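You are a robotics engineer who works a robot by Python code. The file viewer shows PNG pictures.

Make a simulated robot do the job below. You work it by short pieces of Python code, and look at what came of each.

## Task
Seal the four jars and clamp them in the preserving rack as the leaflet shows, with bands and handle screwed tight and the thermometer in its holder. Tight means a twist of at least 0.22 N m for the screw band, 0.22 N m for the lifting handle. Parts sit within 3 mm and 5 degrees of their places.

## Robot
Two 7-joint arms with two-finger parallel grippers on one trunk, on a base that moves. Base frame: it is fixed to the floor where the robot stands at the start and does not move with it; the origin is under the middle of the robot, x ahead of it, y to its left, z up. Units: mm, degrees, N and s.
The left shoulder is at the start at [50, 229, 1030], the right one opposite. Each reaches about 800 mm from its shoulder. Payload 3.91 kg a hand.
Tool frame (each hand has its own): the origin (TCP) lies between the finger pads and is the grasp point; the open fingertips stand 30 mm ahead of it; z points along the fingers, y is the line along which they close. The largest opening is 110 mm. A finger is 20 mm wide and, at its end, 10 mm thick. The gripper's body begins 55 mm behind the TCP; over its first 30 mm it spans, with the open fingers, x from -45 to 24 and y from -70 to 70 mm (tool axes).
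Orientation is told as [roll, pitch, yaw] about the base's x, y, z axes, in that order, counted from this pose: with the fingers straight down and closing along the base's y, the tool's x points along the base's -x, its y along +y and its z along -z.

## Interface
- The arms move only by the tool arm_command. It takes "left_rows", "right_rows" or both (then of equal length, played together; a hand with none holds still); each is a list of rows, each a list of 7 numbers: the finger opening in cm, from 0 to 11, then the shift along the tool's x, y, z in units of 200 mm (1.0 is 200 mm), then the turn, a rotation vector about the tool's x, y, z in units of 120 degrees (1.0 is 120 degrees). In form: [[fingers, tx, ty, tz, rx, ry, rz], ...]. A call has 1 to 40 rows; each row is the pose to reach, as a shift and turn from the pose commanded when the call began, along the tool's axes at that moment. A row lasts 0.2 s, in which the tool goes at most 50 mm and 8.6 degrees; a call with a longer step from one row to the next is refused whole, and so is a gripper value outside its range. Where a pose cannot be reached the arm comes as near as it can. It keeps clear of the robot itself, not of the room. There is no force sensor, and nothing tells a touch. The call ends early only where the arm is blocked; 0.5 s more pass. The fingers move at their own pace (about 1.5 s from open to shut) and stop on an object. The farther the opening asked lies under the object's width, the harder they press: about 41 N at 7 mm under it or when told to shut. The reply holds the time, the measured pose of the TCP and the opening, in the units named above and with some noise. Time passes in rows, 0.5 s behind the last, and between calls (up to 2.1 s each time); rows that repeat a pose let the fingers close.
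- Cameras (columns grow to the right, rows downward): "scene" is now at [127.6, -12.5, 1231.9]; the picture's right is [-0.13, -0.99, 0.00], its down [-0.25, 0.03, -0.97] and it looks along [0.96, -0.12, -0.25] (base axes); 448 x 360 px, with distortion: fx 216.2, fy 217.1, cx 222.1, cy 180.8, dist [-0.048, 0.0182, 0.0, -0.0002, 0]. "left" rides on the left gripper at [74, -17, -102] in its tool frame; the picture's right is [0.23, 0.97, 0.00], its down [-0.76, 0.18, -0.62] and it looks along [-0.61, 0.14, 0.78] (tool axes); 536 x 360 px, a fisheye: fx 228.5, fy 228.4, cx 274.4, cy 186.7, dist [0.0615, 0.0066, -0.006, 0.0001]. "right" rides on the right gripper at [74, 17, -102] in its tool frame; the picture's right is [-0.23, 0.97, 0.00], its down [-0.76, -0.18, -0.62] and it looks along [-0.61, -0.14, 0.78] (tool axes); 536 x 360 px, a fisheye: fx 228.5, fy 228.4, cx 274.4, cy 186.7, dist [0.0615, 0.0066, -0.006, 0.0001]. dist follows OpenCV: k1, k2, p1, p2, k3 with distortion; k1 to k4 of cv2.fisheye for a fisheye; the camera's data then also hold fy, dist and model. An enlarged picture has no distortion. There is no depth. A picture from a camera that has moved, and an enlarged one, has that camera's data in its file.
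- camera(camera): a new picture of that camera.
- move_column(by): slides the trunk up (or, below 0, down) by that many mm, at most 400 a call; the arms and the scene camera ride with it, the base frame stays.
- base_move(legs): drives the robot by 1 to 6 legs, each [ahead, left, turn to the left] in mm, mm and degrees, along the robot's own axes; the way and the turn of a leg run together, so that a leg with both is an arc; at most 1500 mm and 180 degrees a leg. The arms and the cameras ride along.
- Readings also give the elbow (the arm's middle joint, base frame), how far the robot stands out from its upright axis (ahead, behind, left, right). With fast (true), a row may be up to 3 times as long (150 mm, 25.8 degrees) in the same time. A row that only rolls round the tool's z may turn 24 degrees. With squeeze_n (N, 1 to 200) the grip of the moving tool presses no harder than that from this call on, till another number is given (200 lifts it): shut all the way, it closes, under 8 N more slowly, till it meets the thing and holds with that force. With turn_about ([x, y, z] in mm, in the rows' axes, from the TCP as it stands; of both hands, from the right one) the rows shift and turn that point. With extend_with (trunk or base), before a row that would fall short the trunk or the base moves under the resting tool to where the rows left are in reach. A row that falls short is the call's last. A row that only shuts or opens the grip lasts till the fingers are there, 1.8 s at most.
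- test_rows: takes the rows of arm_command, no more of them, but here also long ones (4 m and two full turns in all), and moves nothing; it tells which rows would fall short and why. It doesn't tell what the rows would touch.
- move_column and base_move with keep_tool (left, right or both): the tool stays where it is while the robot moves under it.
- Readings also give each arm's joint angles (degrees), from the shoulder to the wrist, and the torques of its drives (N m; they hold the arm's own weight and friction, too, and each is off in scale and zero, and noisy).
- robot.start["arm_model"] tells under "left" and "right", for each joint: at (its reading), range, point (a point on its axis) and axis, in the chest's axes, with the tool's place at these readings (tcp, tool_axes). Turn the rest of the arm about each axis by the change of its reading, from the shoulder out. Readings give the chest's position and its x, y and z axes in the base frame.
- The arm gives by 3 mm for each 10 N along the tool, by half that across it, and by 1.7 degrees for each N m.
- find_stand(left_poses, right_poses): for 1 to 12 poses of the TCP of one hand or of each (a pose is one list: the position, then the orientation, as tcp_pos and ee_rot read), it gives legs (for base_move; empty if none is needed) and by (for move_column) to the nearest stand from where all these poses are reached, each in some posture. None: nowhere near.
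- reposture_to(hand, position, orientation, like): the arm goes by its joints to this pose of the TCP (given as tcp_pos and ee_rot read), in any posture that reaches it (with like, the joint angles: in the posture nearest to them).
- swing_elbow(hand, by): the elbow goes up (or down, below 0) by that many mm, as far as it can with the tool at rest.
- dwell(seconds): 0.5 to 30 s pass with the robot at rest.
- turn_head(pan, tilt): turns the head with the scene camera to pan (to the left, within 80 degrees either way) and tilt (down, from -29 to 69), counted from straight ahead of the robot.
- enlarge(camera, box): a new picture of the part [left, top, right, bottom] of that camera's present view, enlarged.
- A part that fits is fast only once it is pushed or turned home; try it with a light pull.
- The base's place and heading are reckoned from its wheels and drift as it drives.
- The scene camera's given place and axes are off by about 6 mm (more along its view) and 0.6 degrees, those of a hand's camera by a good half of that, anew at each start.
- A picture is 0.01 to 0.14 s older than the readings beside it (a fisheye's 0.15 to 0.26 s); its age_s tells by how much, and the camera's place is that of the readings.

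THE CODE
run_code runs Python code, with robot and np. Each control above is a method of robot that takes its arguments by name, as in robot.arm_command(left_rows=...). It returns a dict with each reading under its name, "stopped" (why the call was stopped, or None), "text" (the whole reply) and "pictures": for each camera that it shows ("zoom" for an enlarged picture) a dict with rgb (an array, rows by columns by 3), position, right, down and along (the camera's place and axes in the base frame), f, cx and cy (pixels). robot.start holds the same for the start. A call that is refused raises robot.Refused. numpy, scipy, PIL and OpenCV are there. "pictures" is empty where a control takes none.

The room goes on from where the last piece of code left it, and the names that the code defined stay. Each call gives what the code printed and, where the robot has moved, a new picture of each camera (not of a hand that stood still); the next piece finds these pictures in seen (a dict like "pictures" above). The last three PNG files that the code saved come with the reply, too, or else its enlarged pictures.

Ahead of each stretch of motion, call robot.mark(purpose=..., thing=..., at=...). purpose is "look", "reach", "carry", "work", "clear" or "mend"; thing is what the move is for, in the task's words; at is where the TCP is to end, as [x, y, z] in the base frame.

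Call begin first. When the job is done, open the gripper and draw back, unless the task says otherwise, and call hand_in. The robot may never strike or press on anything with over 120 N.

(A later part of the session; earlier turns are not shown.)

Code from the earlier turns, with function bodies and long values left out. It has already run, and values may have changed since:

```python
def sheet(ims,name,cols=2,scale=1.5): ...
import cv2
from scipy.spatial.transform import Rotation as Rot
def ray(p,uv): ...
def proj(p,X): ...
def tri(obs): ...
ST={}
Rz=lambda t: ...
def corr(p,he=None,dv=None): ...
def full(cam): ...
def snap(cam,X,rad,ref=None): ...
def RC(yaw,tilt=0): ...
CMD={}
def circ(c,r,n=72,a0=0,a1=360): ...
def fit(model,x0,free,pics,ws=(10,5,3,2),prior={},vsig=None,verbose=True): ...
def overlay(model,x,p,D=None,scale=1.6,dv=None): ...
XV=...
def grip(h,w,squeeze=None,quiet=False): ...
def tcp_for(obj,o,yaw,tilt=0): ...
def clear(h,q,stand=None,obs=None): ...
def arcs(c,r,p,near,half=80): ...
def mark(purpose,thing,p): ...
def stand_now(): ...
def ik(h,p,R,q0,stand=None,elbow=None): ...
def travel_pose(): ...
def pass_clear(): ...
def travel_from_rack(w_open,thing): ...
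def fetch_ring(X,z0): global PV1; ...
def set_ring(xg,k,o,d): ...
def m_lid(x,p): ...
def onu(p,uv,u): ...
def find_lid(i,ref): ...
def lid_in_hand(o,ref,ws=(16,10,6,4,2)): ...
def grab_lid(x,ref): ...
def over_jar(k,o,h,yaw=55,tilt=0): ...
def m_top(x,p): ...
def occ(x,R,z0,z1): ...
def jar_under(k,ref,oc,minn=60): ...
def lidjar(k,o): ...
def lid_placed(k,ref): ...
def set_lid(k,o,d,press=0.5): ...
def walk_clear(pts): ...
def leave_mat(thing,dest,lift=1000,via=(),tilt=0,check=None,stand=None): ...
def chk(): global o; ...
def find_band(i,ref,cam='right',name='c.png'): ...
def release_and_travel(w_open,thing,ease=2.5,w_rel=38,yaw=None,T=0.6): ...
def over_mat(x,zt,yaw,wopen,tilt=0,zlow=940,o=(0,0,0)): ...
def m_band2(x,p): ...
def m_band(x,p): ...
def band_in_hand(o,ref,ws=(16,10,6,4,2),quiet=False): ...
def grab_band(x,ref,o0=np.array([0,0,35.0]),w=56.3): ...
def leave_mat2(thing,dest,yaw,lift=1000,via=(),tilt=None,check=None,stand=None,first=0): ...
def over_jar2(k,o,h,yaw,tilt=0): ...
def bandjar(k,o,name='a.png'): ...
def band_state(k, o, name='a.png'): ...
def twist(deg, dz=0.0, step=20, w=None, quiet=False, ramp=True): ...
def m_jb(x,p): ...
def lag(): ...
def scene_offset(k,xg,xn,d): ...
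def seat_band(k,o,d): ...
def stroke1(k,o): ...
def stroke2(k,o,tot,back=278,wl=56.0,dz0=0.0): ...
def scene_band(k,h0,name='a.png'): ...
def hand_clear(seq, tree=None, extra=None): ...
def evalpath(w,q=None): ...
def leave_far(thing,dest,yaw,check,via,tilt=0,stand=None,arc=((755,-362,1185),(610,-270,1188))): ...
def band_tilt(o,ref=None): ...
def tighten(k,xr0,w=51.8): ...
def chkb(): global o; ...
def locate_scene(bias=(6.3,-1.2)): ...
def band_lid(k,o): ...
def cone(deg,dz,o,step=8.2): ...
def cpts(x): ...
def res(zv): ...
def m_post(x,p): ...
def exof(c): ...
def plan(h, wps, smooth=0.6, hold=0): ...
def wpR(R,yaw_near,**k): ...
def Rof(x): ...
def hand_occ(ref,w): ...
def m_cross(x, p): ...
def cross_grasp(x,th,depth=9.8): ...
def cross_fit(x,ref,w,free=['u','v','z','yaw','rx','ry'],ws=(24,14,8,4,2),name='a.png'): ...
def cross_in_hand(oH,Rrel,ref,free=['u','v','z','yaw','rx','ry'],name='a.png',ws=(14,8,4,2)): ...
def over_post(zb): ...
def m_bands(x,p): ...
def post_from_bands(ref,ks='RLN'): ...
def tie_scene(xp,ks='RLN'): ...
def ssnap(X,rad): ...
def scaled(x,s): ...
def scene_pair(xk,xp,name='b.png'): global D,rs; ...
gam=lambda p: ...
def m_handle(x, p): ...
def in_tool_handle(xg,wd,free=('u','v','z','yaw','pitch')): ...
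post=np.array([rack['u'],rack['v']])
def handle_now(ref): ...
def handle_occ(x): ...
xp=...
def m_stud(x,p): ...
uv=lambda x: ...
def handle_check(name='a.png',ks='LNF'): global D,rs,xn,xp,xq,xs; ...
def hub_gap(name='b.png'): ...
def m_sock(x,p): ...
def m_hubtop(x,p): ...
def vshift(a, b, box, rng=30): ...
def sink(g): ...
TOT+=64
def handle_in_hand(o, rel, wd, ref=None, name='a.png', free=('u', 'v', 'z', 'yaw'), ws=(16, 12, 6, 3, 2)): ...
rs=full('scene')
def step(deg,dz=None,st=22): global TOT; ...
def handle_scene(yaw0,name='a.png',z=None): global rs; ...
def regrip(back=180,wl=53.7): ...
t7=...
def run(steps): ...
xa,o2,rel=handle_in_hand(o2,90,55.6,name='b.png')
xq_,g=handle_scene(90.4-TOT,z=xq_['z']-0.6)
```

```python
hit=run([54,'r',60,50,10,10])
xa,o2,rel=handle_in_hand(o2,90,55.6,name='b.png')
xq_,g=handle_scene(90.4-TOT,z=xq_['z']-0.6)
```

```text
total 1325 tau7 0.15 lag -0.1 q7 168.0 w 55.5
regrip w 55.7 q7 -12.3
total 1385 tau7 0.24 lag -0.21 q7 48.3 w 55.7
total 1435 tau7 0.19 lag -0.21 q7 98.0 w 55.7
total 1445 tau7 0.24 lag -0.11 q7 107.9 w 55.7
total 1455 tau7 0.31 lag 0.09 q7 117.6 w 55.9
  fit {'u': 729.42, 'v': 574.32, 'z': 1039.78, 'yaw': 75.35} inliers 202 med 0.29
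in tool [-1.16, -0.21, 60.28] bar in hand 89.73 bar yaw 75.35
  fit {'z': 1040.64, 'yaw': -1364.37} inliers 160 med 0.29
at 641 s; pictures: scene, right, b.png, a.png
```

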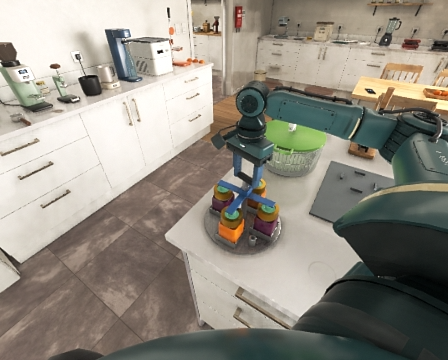

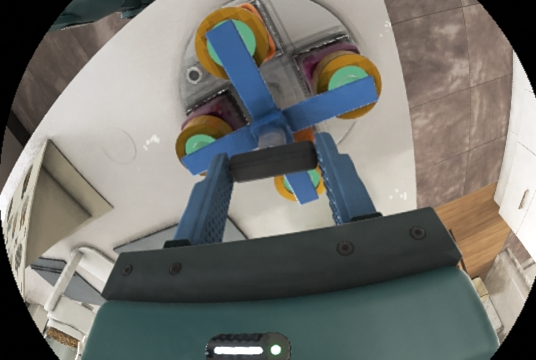

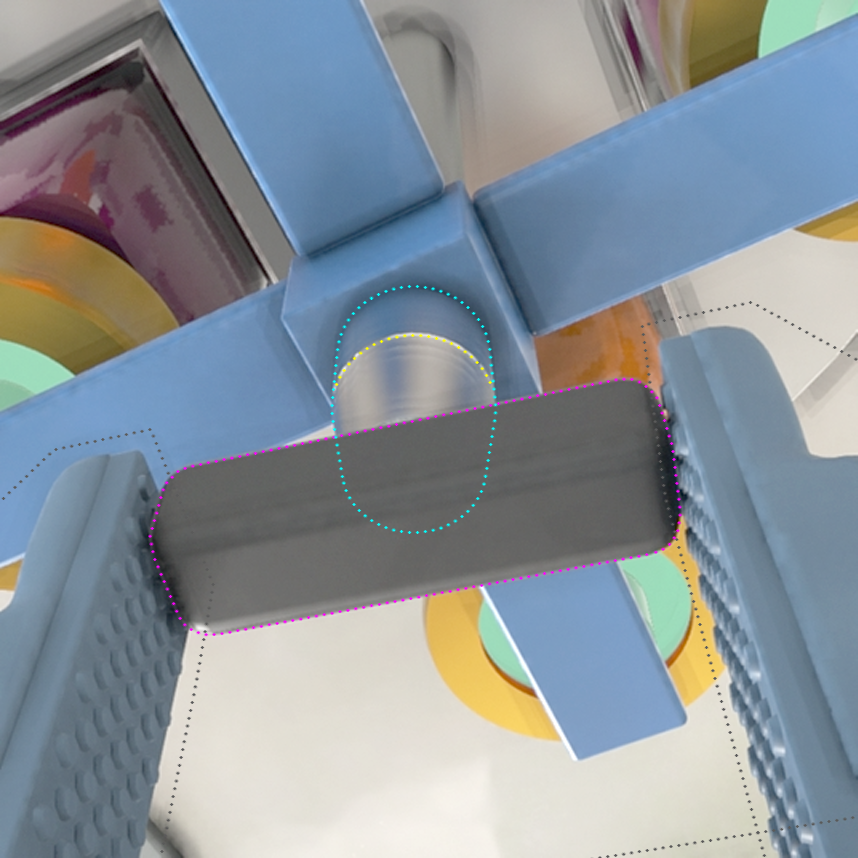

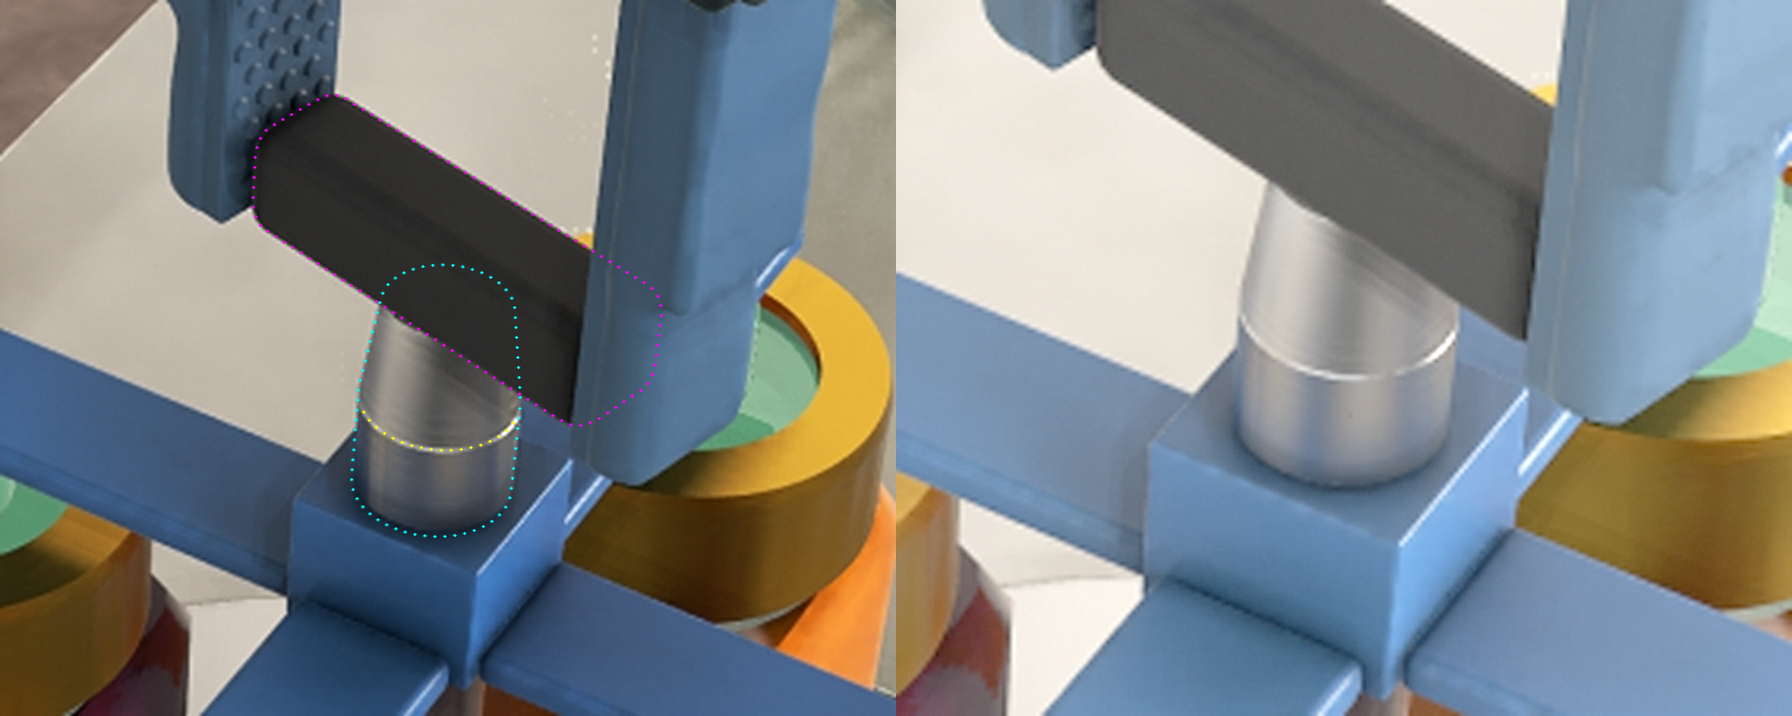

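```python
grip('right',50.5,quiet=True)
for i in range(6):
    t7=step(7,0.0)
    if t7>0.56 or ST['right_joint angles'][6]>160: break
xa,o2,rel=handle_in_hand(o2,90,55.6,name='b.png')
xq_,g=handle_scene(90.4-TOT,z=xq_['z'])
Dn,_=tie_scene(xp)
```

```text
total 1462 tau7 0.42 lag 0.59 q7 124.3 w 55.1
total 1469 tau7 0.72 lag 0.89 q7 131.0 w 55.1
  fit {'u': 729.05, 'v': 575.32, 'z': 1039.15, 'yaw': 62.38} inliers 181 med 0.43
in tool [-1.1, -0.28, 60.47] bar in hand 89.97 bar yaw 62.38
  fit {'z': 1040.64, 'yaw': -1377.41} inliers 121 med 0.32
  fit {'u': 736.45, 'v': 577.2, 'z': -3.18, 'dyaw': -0.22} inliers 689 med 0.46
scene shift [ 8.   1.6 -4.3] dyaw -0.18
at 643 s; pictures: scene, right, b.png, a.png
```

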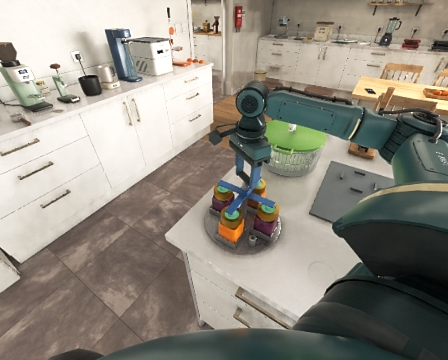

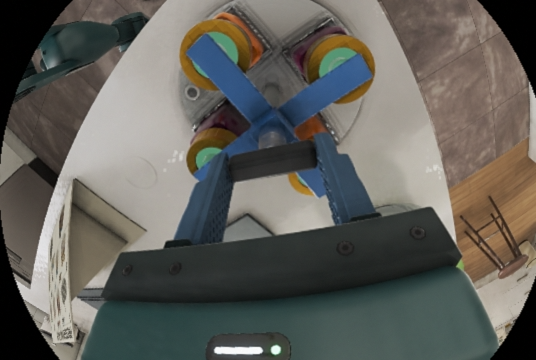

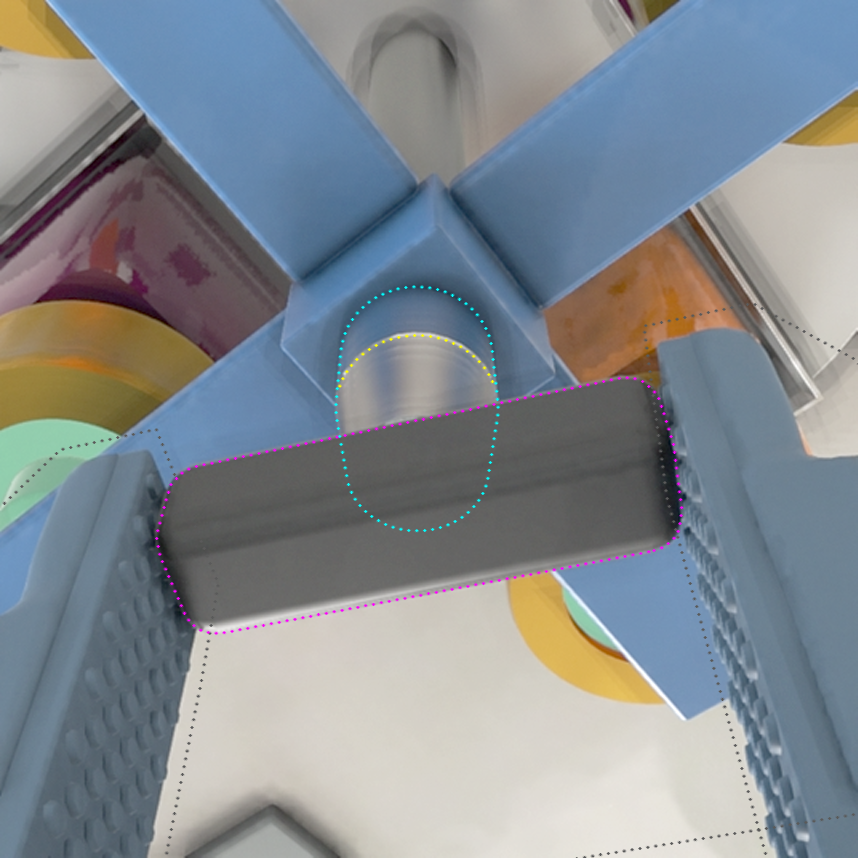

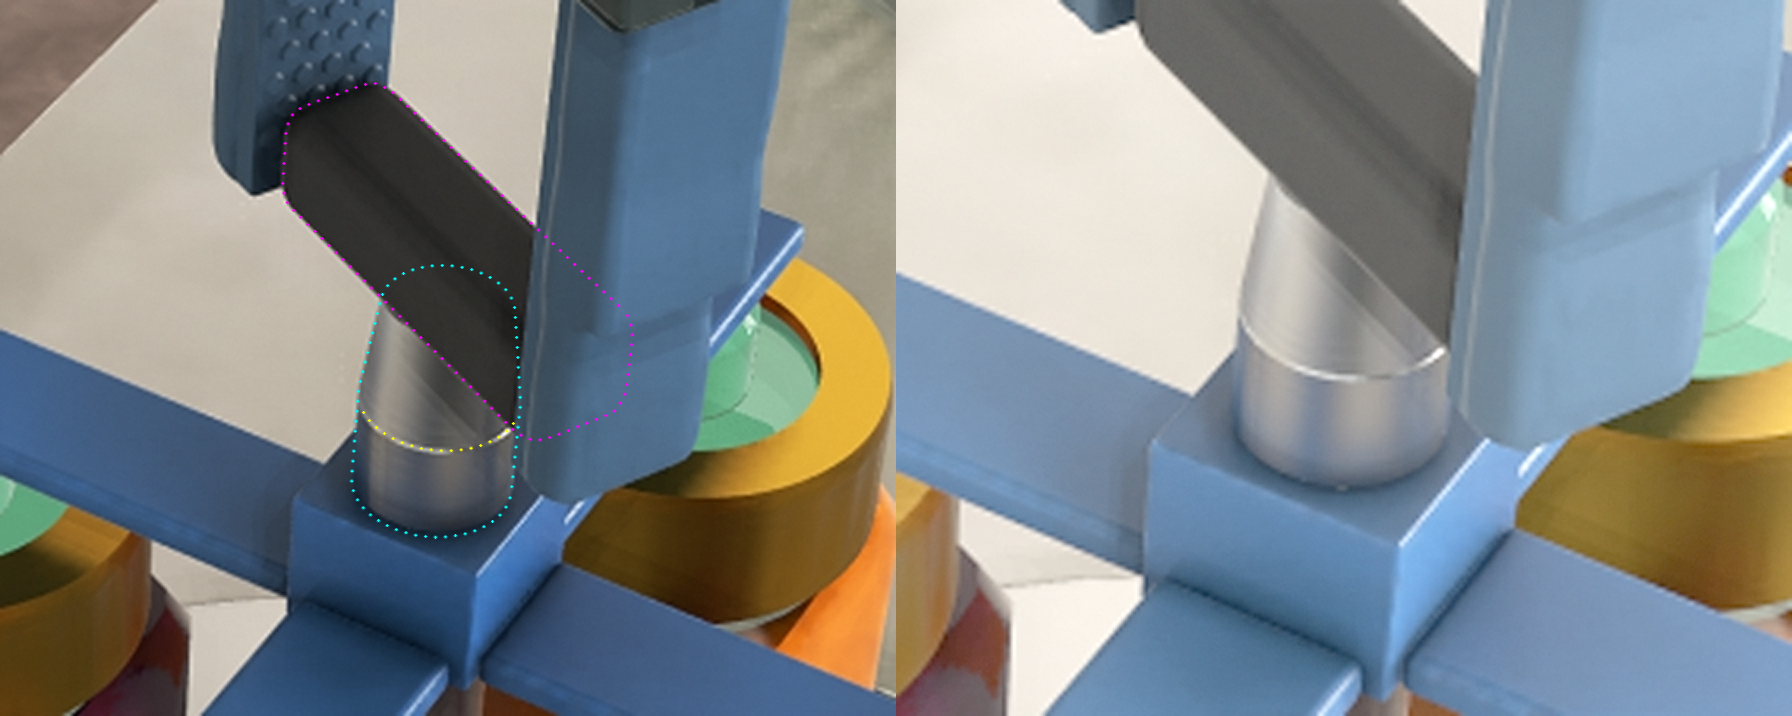

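```python
mark('clear','lifting handle',CMD['right']['p']+[0,0,50])
grip('right',68)
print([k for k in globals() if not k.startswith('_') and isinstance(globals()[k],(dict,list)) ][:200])
print(type(XV['th']), len(XV['th']), [ (p.get('cam'),p['rgb'].shape,np.round(p['position']).tolist()) for p in XV['th']])
sheet([np.asarray(p['rgb']).astype(np.uint8) for p in XV['th']],'a.png',3,1.2)
```

```text
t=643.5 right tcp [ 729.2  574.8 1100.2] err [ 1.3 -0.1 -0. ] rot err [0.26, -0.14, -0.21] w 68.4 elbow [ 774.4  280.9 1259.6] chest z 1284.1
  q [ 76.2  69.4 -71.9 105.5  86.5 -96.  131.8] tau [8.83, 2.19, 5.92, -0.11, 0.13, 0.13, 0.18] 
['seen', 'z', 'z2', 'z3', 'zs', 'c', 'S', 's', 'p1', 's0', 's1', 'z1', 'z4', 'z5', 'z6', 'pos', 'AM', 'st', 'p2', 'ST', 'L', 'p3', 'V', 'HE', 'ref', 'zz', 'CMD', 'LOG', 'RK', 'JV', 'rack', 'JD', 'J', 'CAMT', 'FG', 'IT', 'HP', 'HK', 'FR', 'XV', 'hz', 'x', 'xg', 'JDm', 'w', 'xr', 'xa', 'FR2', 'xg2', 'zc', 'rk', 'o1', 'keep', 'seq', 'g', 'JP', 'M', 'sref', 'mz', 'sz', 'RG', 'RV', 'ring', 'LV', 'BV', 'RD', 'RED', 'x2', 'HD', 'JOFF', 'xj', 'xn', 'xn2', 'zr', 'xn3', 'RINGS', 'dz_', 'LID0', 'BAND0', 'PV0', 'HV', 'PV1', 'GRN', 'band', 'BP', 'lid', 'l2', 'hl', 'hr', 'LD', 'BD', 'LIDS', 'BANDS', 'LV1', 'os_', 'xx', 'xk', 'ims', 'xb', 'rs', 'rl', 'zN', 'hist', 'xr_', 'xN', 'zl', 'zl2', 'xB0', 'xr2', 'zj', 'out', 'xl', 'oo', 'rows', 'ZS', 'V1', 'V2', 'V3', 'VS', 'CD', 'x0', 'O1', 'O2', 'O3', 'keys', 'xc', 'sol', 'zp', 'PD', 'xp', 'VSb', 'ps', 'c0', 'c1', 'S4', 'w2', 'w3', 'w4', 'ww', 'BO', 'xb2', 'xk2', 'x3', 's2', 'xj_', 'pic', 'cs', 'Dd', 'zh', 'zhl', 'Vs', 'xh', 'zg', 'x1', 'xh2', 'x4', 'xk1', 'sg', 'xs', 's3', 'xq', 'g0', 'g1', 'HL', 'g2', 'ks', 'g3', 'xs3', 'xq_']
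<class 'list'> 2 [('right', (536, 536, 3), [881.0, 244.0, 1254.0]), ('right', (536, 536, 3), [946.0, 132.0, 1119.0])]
at 644 s; pictures: scene, right, a.png
```

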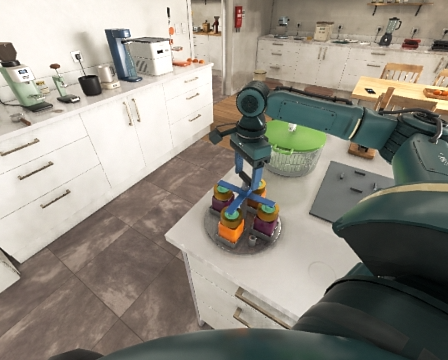

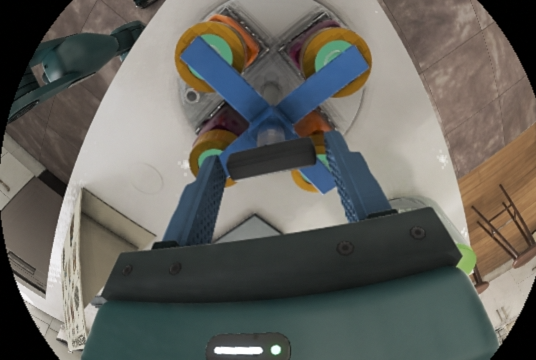

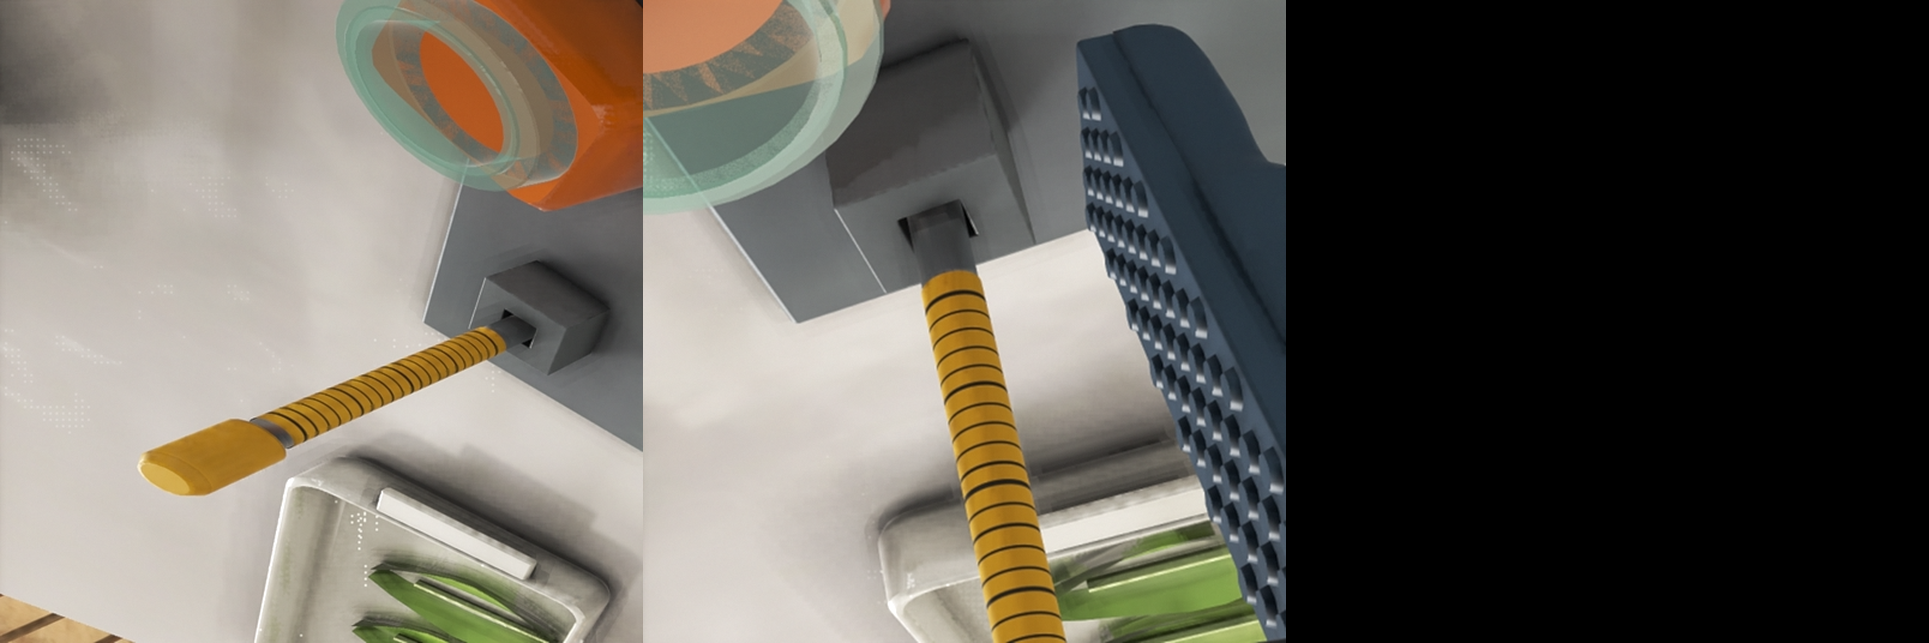

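```python
xq_,g=handle_scene(62.4,z=xq_['z'],name='b.png')
a,b=XV['th']
print('scene',proj(rs,np.array([[1187,95,1070],[1187,95,910.]])))
import glob,os
print([f for f in sorted(glob.glob('*.png'),key=os.path.getmtime)][:60],os.getcwd())
big=lambda p,s:cv2.resize(np.asarray(p['rgb']).astype(np.uint8),None,fx=s,fy=s,interpolation=cv2.INTER_CUBIC)
sheet([big(a,1.8),big(b,1.8)],'a.png',2,1)
```

```text
fit {'z': 1040.54, 'yaw': 62.36} inliers 157 med 0.34
scene [[444.6 156.7]
 [415.8 193.2]]
['c.png', 'a.png', 'b.png'] /workdir/runs/start0
at 644 s; pictures: b.png, a.png
```

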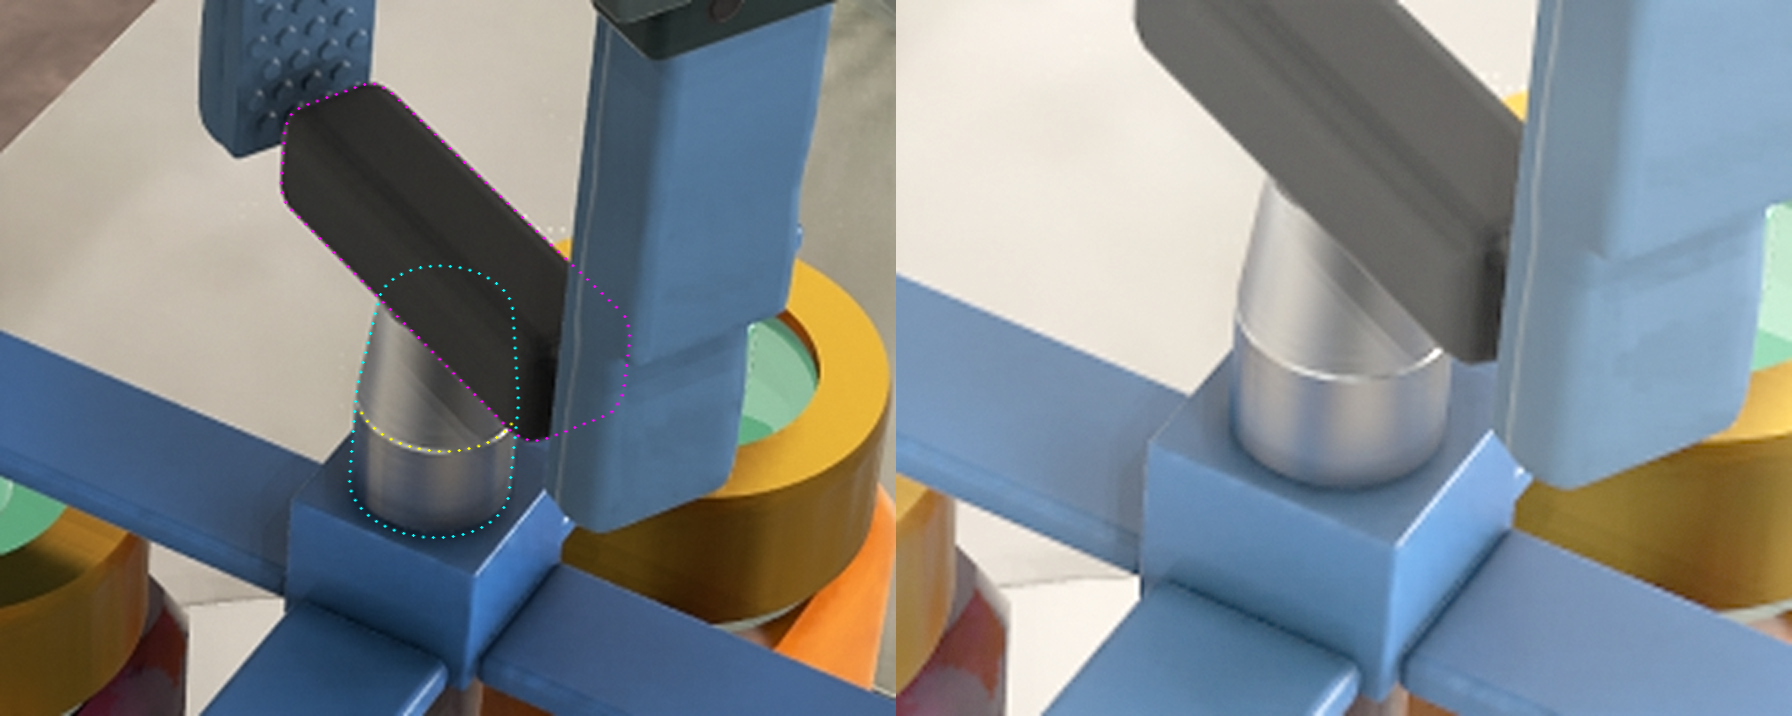

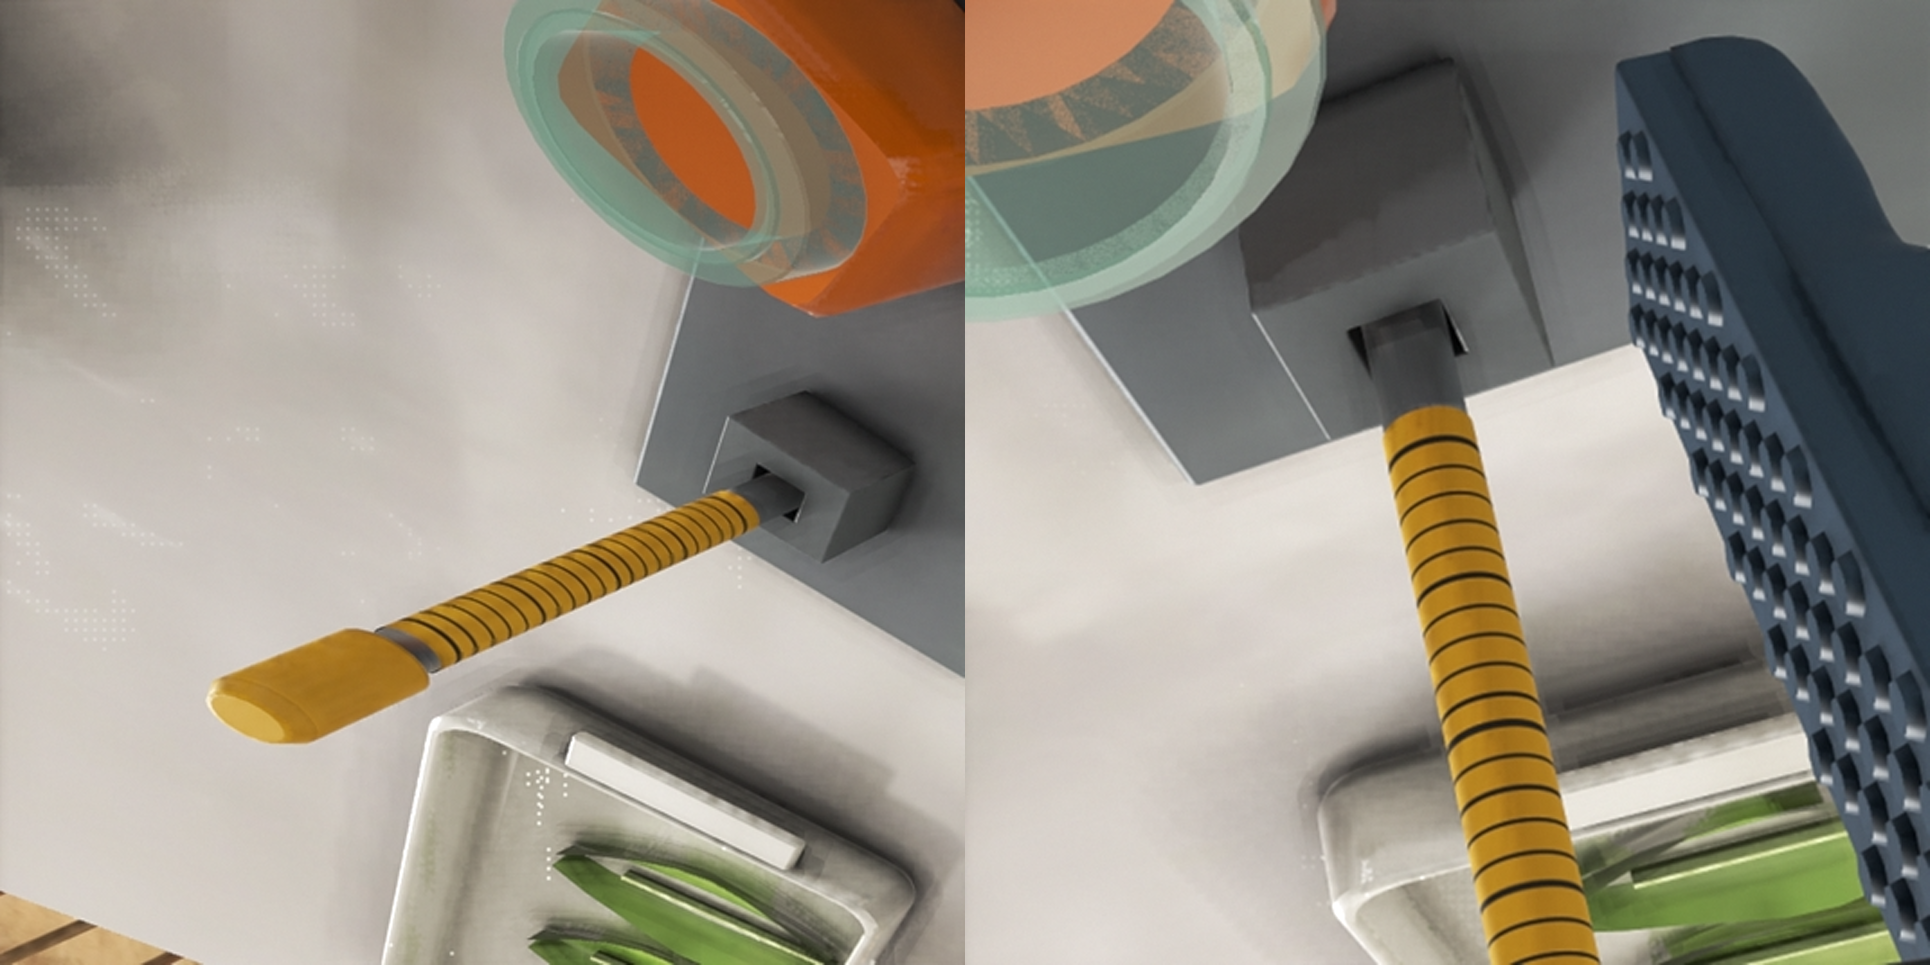

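```python
ca,cb=corr(a),corr(b)
px=lambda x,y,ox=0:((np.array([x-ox,y])+.5)/1.8-.5)
print('hole corners')
for pa_,pb_ in (((758,464),(1347,330)),((805,492),(1441,299)),((797,521),(1469,352))):
    print(tri([(ca,px(*pa_)),(cb,px(*pb_,965))]))
print('block corners')
for pa_,pb_ in (((729,416),(1254,314)),((850,490),(1497,232)),((824,562),(1554,366)),((637,484),(1196,485))):
    print(tri([(ca,px(*pa_)),(cb,px(*pb_,965))]))
```

```text
hole corners
(array([1178.2,   94.1,  934.7]), [0.7, 0.7])
(array([1176.1,  107.2,  936.3]), [0.7, 0.7])
(array([1188.4,  107.9,  936.5]), [1.0, 1.0])
block corners
(array([1167.8,   84.5,  935.4]), [0.8, 0.8])
(array([1163.9,  117.2,  938.3]), [1.1, 1.1])
(array([1198.1,  117.6,  935.8]), [1.1, 1.1])
(array([1244.5,   52.8,  904.1]), [0.9, 0.9])
at 644 s; pictures: none, as the robot has not moved
```

```python
def m_th(x,p):
    # origin: on the axis at the cap's underside; rx, ry lean it
    R=Rot.from_rotvec(np.radians([x.get('rx',0),x.get('ry',0),0])).as_matrix();O=np.array([x['u'],x['v'],x['z']]);W=lambda P_:np.asarray(P_,float)@R.T+O
    occs=[dict(X=o_,hull=True,kind='none',col=(90,90,90)) for o_ in p.get('occs',[])];no=list(range(len(occs)));ic=len(occs)
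    c=lambda z,r:circ([0,0,z],r)
    cap=W(np.vstack([c(0,x['rc']),c(x['hc']-x['ch'],x['rc']),c(x['hc'],x['rc']-x['ch']*0.7)]))
    cam=R.T@(np.asarray(p['position'])-O);an=np.arctan2(cam[1],cam[0]);ac=np.arccos(x['rs']/np.hypot(cam[0],cam[1]))
    fs=occs+[dict(X=cap,hull=True,thr=4,not_in=no,col=(0,255,255))]
    for s_ in(-1,1):
        fs.append(dict(X=W([[x['rs']*np.cos(an+s_*ac),x['rs']*np.sin(an+s_*ac),-zz] for zz in np.linspace(3,p.get('len',x['ly']),30)]),thr=4,not_in=no+[ic]))
    fs.append(dict(X=W(arcs([0,0,-x['ly']],x['rs'],dict(position=cam),True,65)),thr=5,not_in=no,col=(255,0,0)))
    return fs
for nm,uv_ in (('top',(247,720)),('cap bottom',(392,655)),('yellow end',(742,510))):
    d=ray(ca,px(*uv_));o=ca['position'];t=((np.array([1183,101])-o[:2])@d[:2])/(d[:2]@d[:2]);print(nm,o+t*d)
xt=dict(u=1183,v=101,z=1046,rc=7,hc=27,ch=3,rs=5,ly=97,rx=0,ry=0)
sheet([overlay(m_th,xt,p,scale=1.8) for p in(a,b)],'a.png',2,1)
```

```text
top [1183.2  101.5 1071.7]
cap bottom [1183.   101.  1044.1]
yellow end [1183.3  101.7  948.8]
at 644 s; pictures: a.png
```

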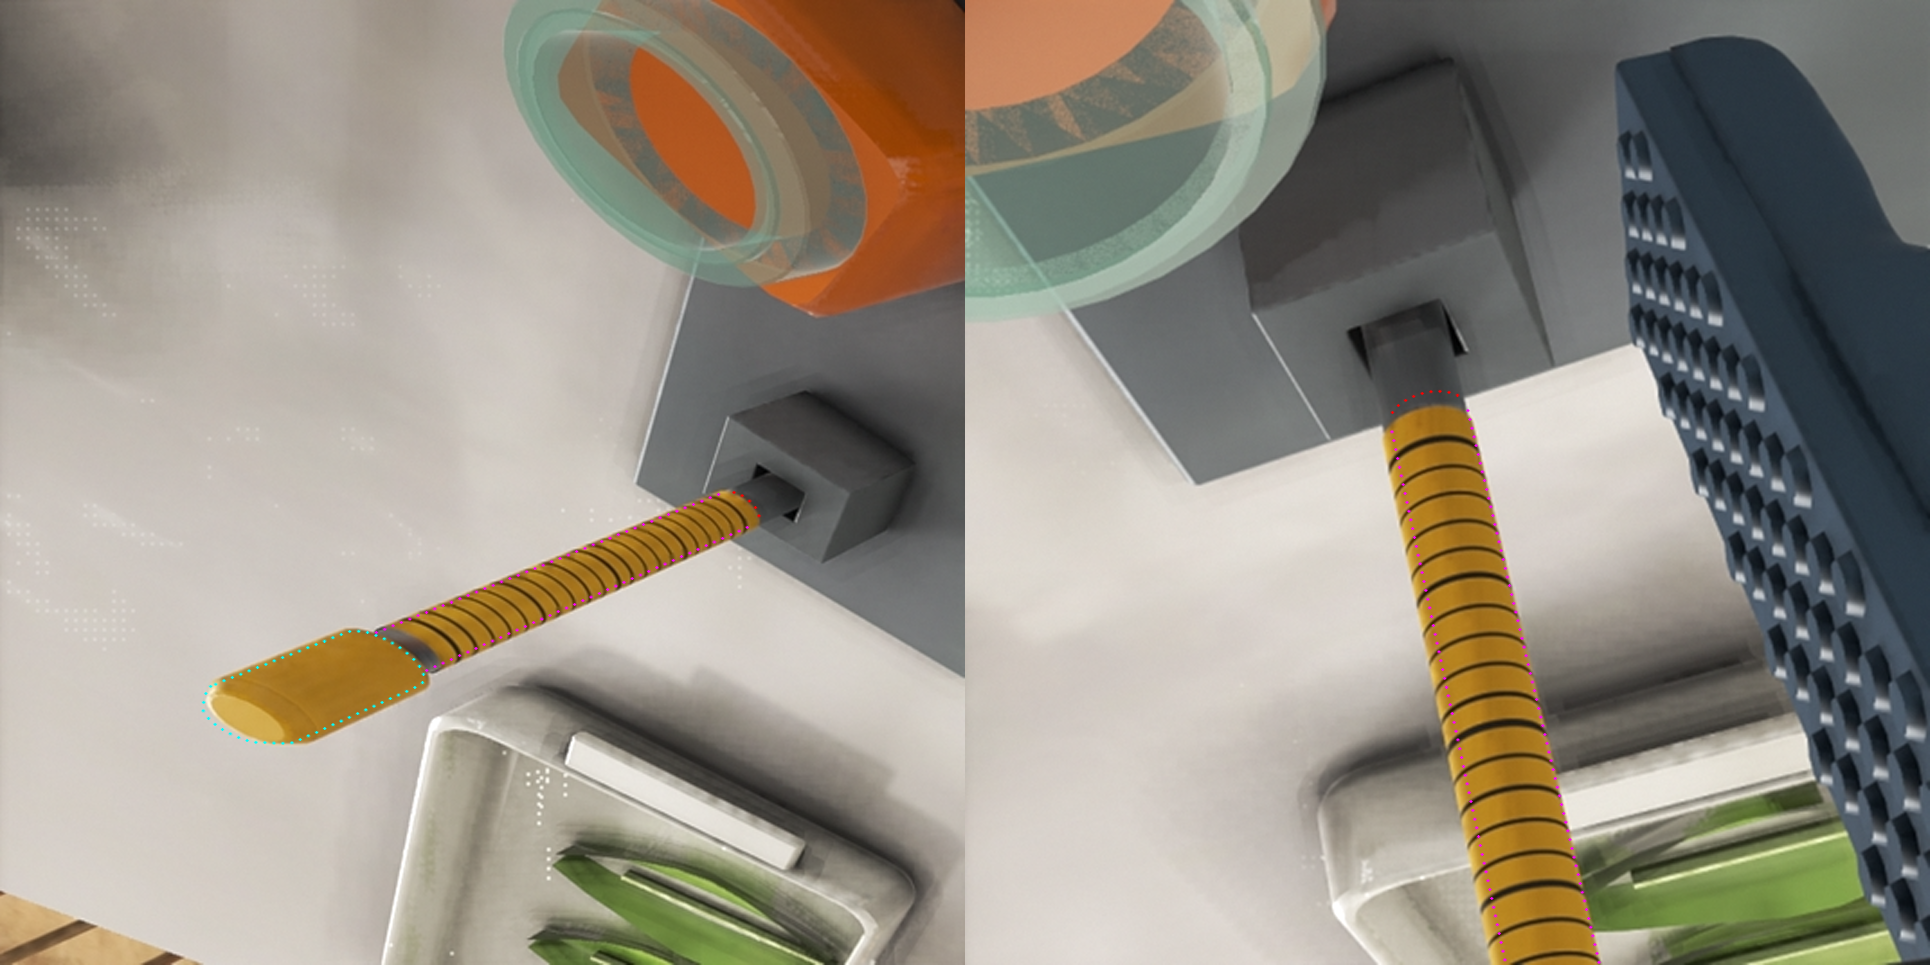

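```python
xt=fit(m_th,xt,['u','v','z','rc','hc','ch','rs','ly','rx','ry'],[a,b],ws=(8,5,3,2),prior=dict(rx=(0,.5),ry=(0,.5),ch=(3,1)),vsig=(0.7,0.2))
TD={k:xt[k] for k in('rc','hc','ch','rs','ly')}
HOLD=np.array([*(post+(Rz(0.55)@[-65.8,-65.8,0])[:2]),939.]);print(HOLD,stand_now(),CMD['right']['yaw'])
q0=np.array(ST['right_joint angles'])
for yw in(-30,-20,-10,0):
  for tl in(45,50,55,60,65):
    ot=np.array([0,0,12.]);G=tcp_for([xt['u'],xt['v'],1024],ot,yw,tl)
    out=[]
    for dz in(0,45):
        q,e,el=ik('right',G+[0,0,dz],RC(yw,tl),np.array([75,110,-100,40,90,-50,-20.]))
        out.append((round(e,1),np.round(q).astype(int).tolist(),clear('right',q)))
    print(yw,tl,out)
```

```text
u=1183.24(4.79) v=100.58(1.47) z=1046.81(2.68) rc=7.88(0.15) hc=24.88(0.61) ch=2.92(0.76) rs=5.79(0.12) ly=95.52(1.49) rx=0.06(0.20) ry=0.11(0.43) | n=333 med=0.14px
[663.  508.6 939. ] [np.float64(236.52211390707126), np.float64(309.02997318128604), 68.00048099759867] -28.463557383032878
-30 45 [(np.float64(0.0), [50, 77, -95, 9, 105, -37, 41], [12, 170]), (np.float64(0.0), [72, 88, -103, 25, 84, -42, 50], [51, 170])]
-30 50 [(np.float64(0.0), [59, 85, -109, 26, 87, -31, 65], [36, 170]), (np.float64(0.0), [72, 91, -103, 34, 71, -39, 64], [56, 169])]
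-30 55 [(np.float64(0.0), [60, 87, -110, 33, 70, -30, 82], [39, 169]), (np.float64(0.0), [72, 93, -106, 40, 60, -38, 77], [56, 169])]
-30 60 [(np.float64(0.0), [58, 87, -110, 37, 55, -30, 98], [38, 169]), (np.float64(0.0), [73, 94, -109, 44, 48, -38, 89], [54, 169])]
-30 65 [(np.float64(0.0), [55, 87, -110, 39, 43, -32, 111], [34, 169]), (np.float64(0.0), [73, 94, -112, 46, 38, -38, 101], [52, 169])]
-20 45 [(np.float64(0.0), [56, 86, -108, 24, 114, -28, 34], [39, 158]), (np.float64(0.0), [73, 93, -104, 31, 90, -36, 39], [59, 149])]
-20 50 [(np.float64(0.0), [62, 90, -113, 33, 92, -23, 55], [46, 156]), (np.float64(0.0), [74, 96, -106, 39, 76, -32, 54], [60, 147])]
-20 55 [(np.float64(0.0), [63, 91, -115, 38, 69, -20, 78], [46, 154]), (np.float64(0.0), [79, 98, -111, 44, 61, -29, 68], [57, 145])]
-20 60 [(np.float64(0.0), [66, 92, -120, 42, 47, -21, 102], [45, 153]), (np.float64(0.0), [90, 100, -120, 48, 44, -30, 81], [47, 144])]
-20 65 [(np.float64(0.0), [63, 91, -121, 44, 29, -23, 122], [41, 152]), (np.float64(0.0), [118, 105, -133, 50, 25, -34, 83], [14, 141])]
-10 45 [(np.float64(0.0), [54, 88, -111, 25, 139, -24, 8], [43, 139]), (np.float64(0.0), [76, 96, -108, 32, 104, -31, 20], [59, 129])]
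-10 50 [(np.float64(0.0), [63, 92, -118, 34, 119, -15, 25], [48, 135]), (np.float64(0.0), [76, 99, -109, 40, 92, -25, 33], [60, 126])]
-10 55 [(np.float64(0.0), [65, 94, -120, 39, 86, -9, 58], [49, 134]), (np.float64(0.0), [83, 101, -114, 45, 72, -21, 50], [54, 123])]
-10 60 [(np.float64(0.0), [108, 100, -147, 43, 43, -14, 83], [25, 128]), (np.float64(0.0), [115, 108, -126, 49, 46, -25, 54], [15, 119])]
-10 65 [(np.float64(0.0), [-63, 100, -29, 45, 164, 16, 16], [58, 135]), (np.float64(0.0), [140, 116, -125, 51, 27, -29, 46], [-35, 123])]
0 45 [(np.float64(5.1), [86, 91, -147, 26, 164, -24, -21], [45, 118]), (np.float64(0.0), [88, 96, -119, 28, 124, -31, -7], [54, 112])]
0 50 [(np.float64(1.0), [90, 93, -147, 30, 164, -16, -25], [43, 114]), (np.float64(0.0), [90, 101, -118, 36, 113, -24, 1], [50, 105])]
0 55 [(np.float64(0.0), [96, 96, -147, 35, 158, -8, -26], [38, 109]), (np.float64(0.0), [87, 103, -118, 42, 107, -16, 9], [49, 102])]
0 60 [(np.float64(0.0), [58, 94, -125, 39, 88, 8, 60], [45, 106]), (np.float64(0.0), [69, 102, -114, 46, 111, -4, 17], [59, 103])]
0 65 [(np.float64(0.0), [64, 93, -133, 41, 120, 13, 30], [39, 104]), (np.float64(0.0), [62, 102, -114, 48, 135, 6, -1], [59, 104])]
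at 644 s; pictures: none, as the robot has not moved
```

```python
ref=full('right');xp,zs=post_from_bands(ref,'RN');D,rs=tie_scene(xp)
H0=np.array([xp['u'],xp['v'],xp['z']])+[*(HOLD[:2]-post),939]
hz=snap('right',H0-[0,0,10],24,ref);hs=ssnap(H0-[0,0,10],26)
def m_hold(x,p):
    c=lambda z:[x['u'],x['v'],x['z']+z]
    occs=[dict(X=o_,hull=True,kind='none',col=(90,90,90)) for o_ in p.get('occs',[])];no=list(range(len(occs)))
    return occs+[dict(X=circ(c(0),x['ro']),thr=3,not_in=no,col=(0,255,255)),dict(X=circ(c(0),x['ri']),thr=3,not_in=no,col=(255,0,0))]
xo=dict(u=H0[0],v=H0[1],z=H0[2],ro=9,ri=6)
sheet([big(hz,1.7),big(hs,2),overlay(m_hold,xo,hz,scale=1.7),overlay(m_hold,xo,hs,scale=2)],'a.png',2,1)
```

```text
fit {'u': 728.69, 'v': 576.19, 'z': 0.33, 'dyaw': -0.09} inliers 689 med 0.37
  fit {'u': 736.33, 'v': 577.13, 'z': -3.11, 'dyaw': -0.22} inliers 678 med 0.47
scene shift [ 7.7  0.9 -3.5] dyaw -0.13
at 644 s; pictures: a.png
```

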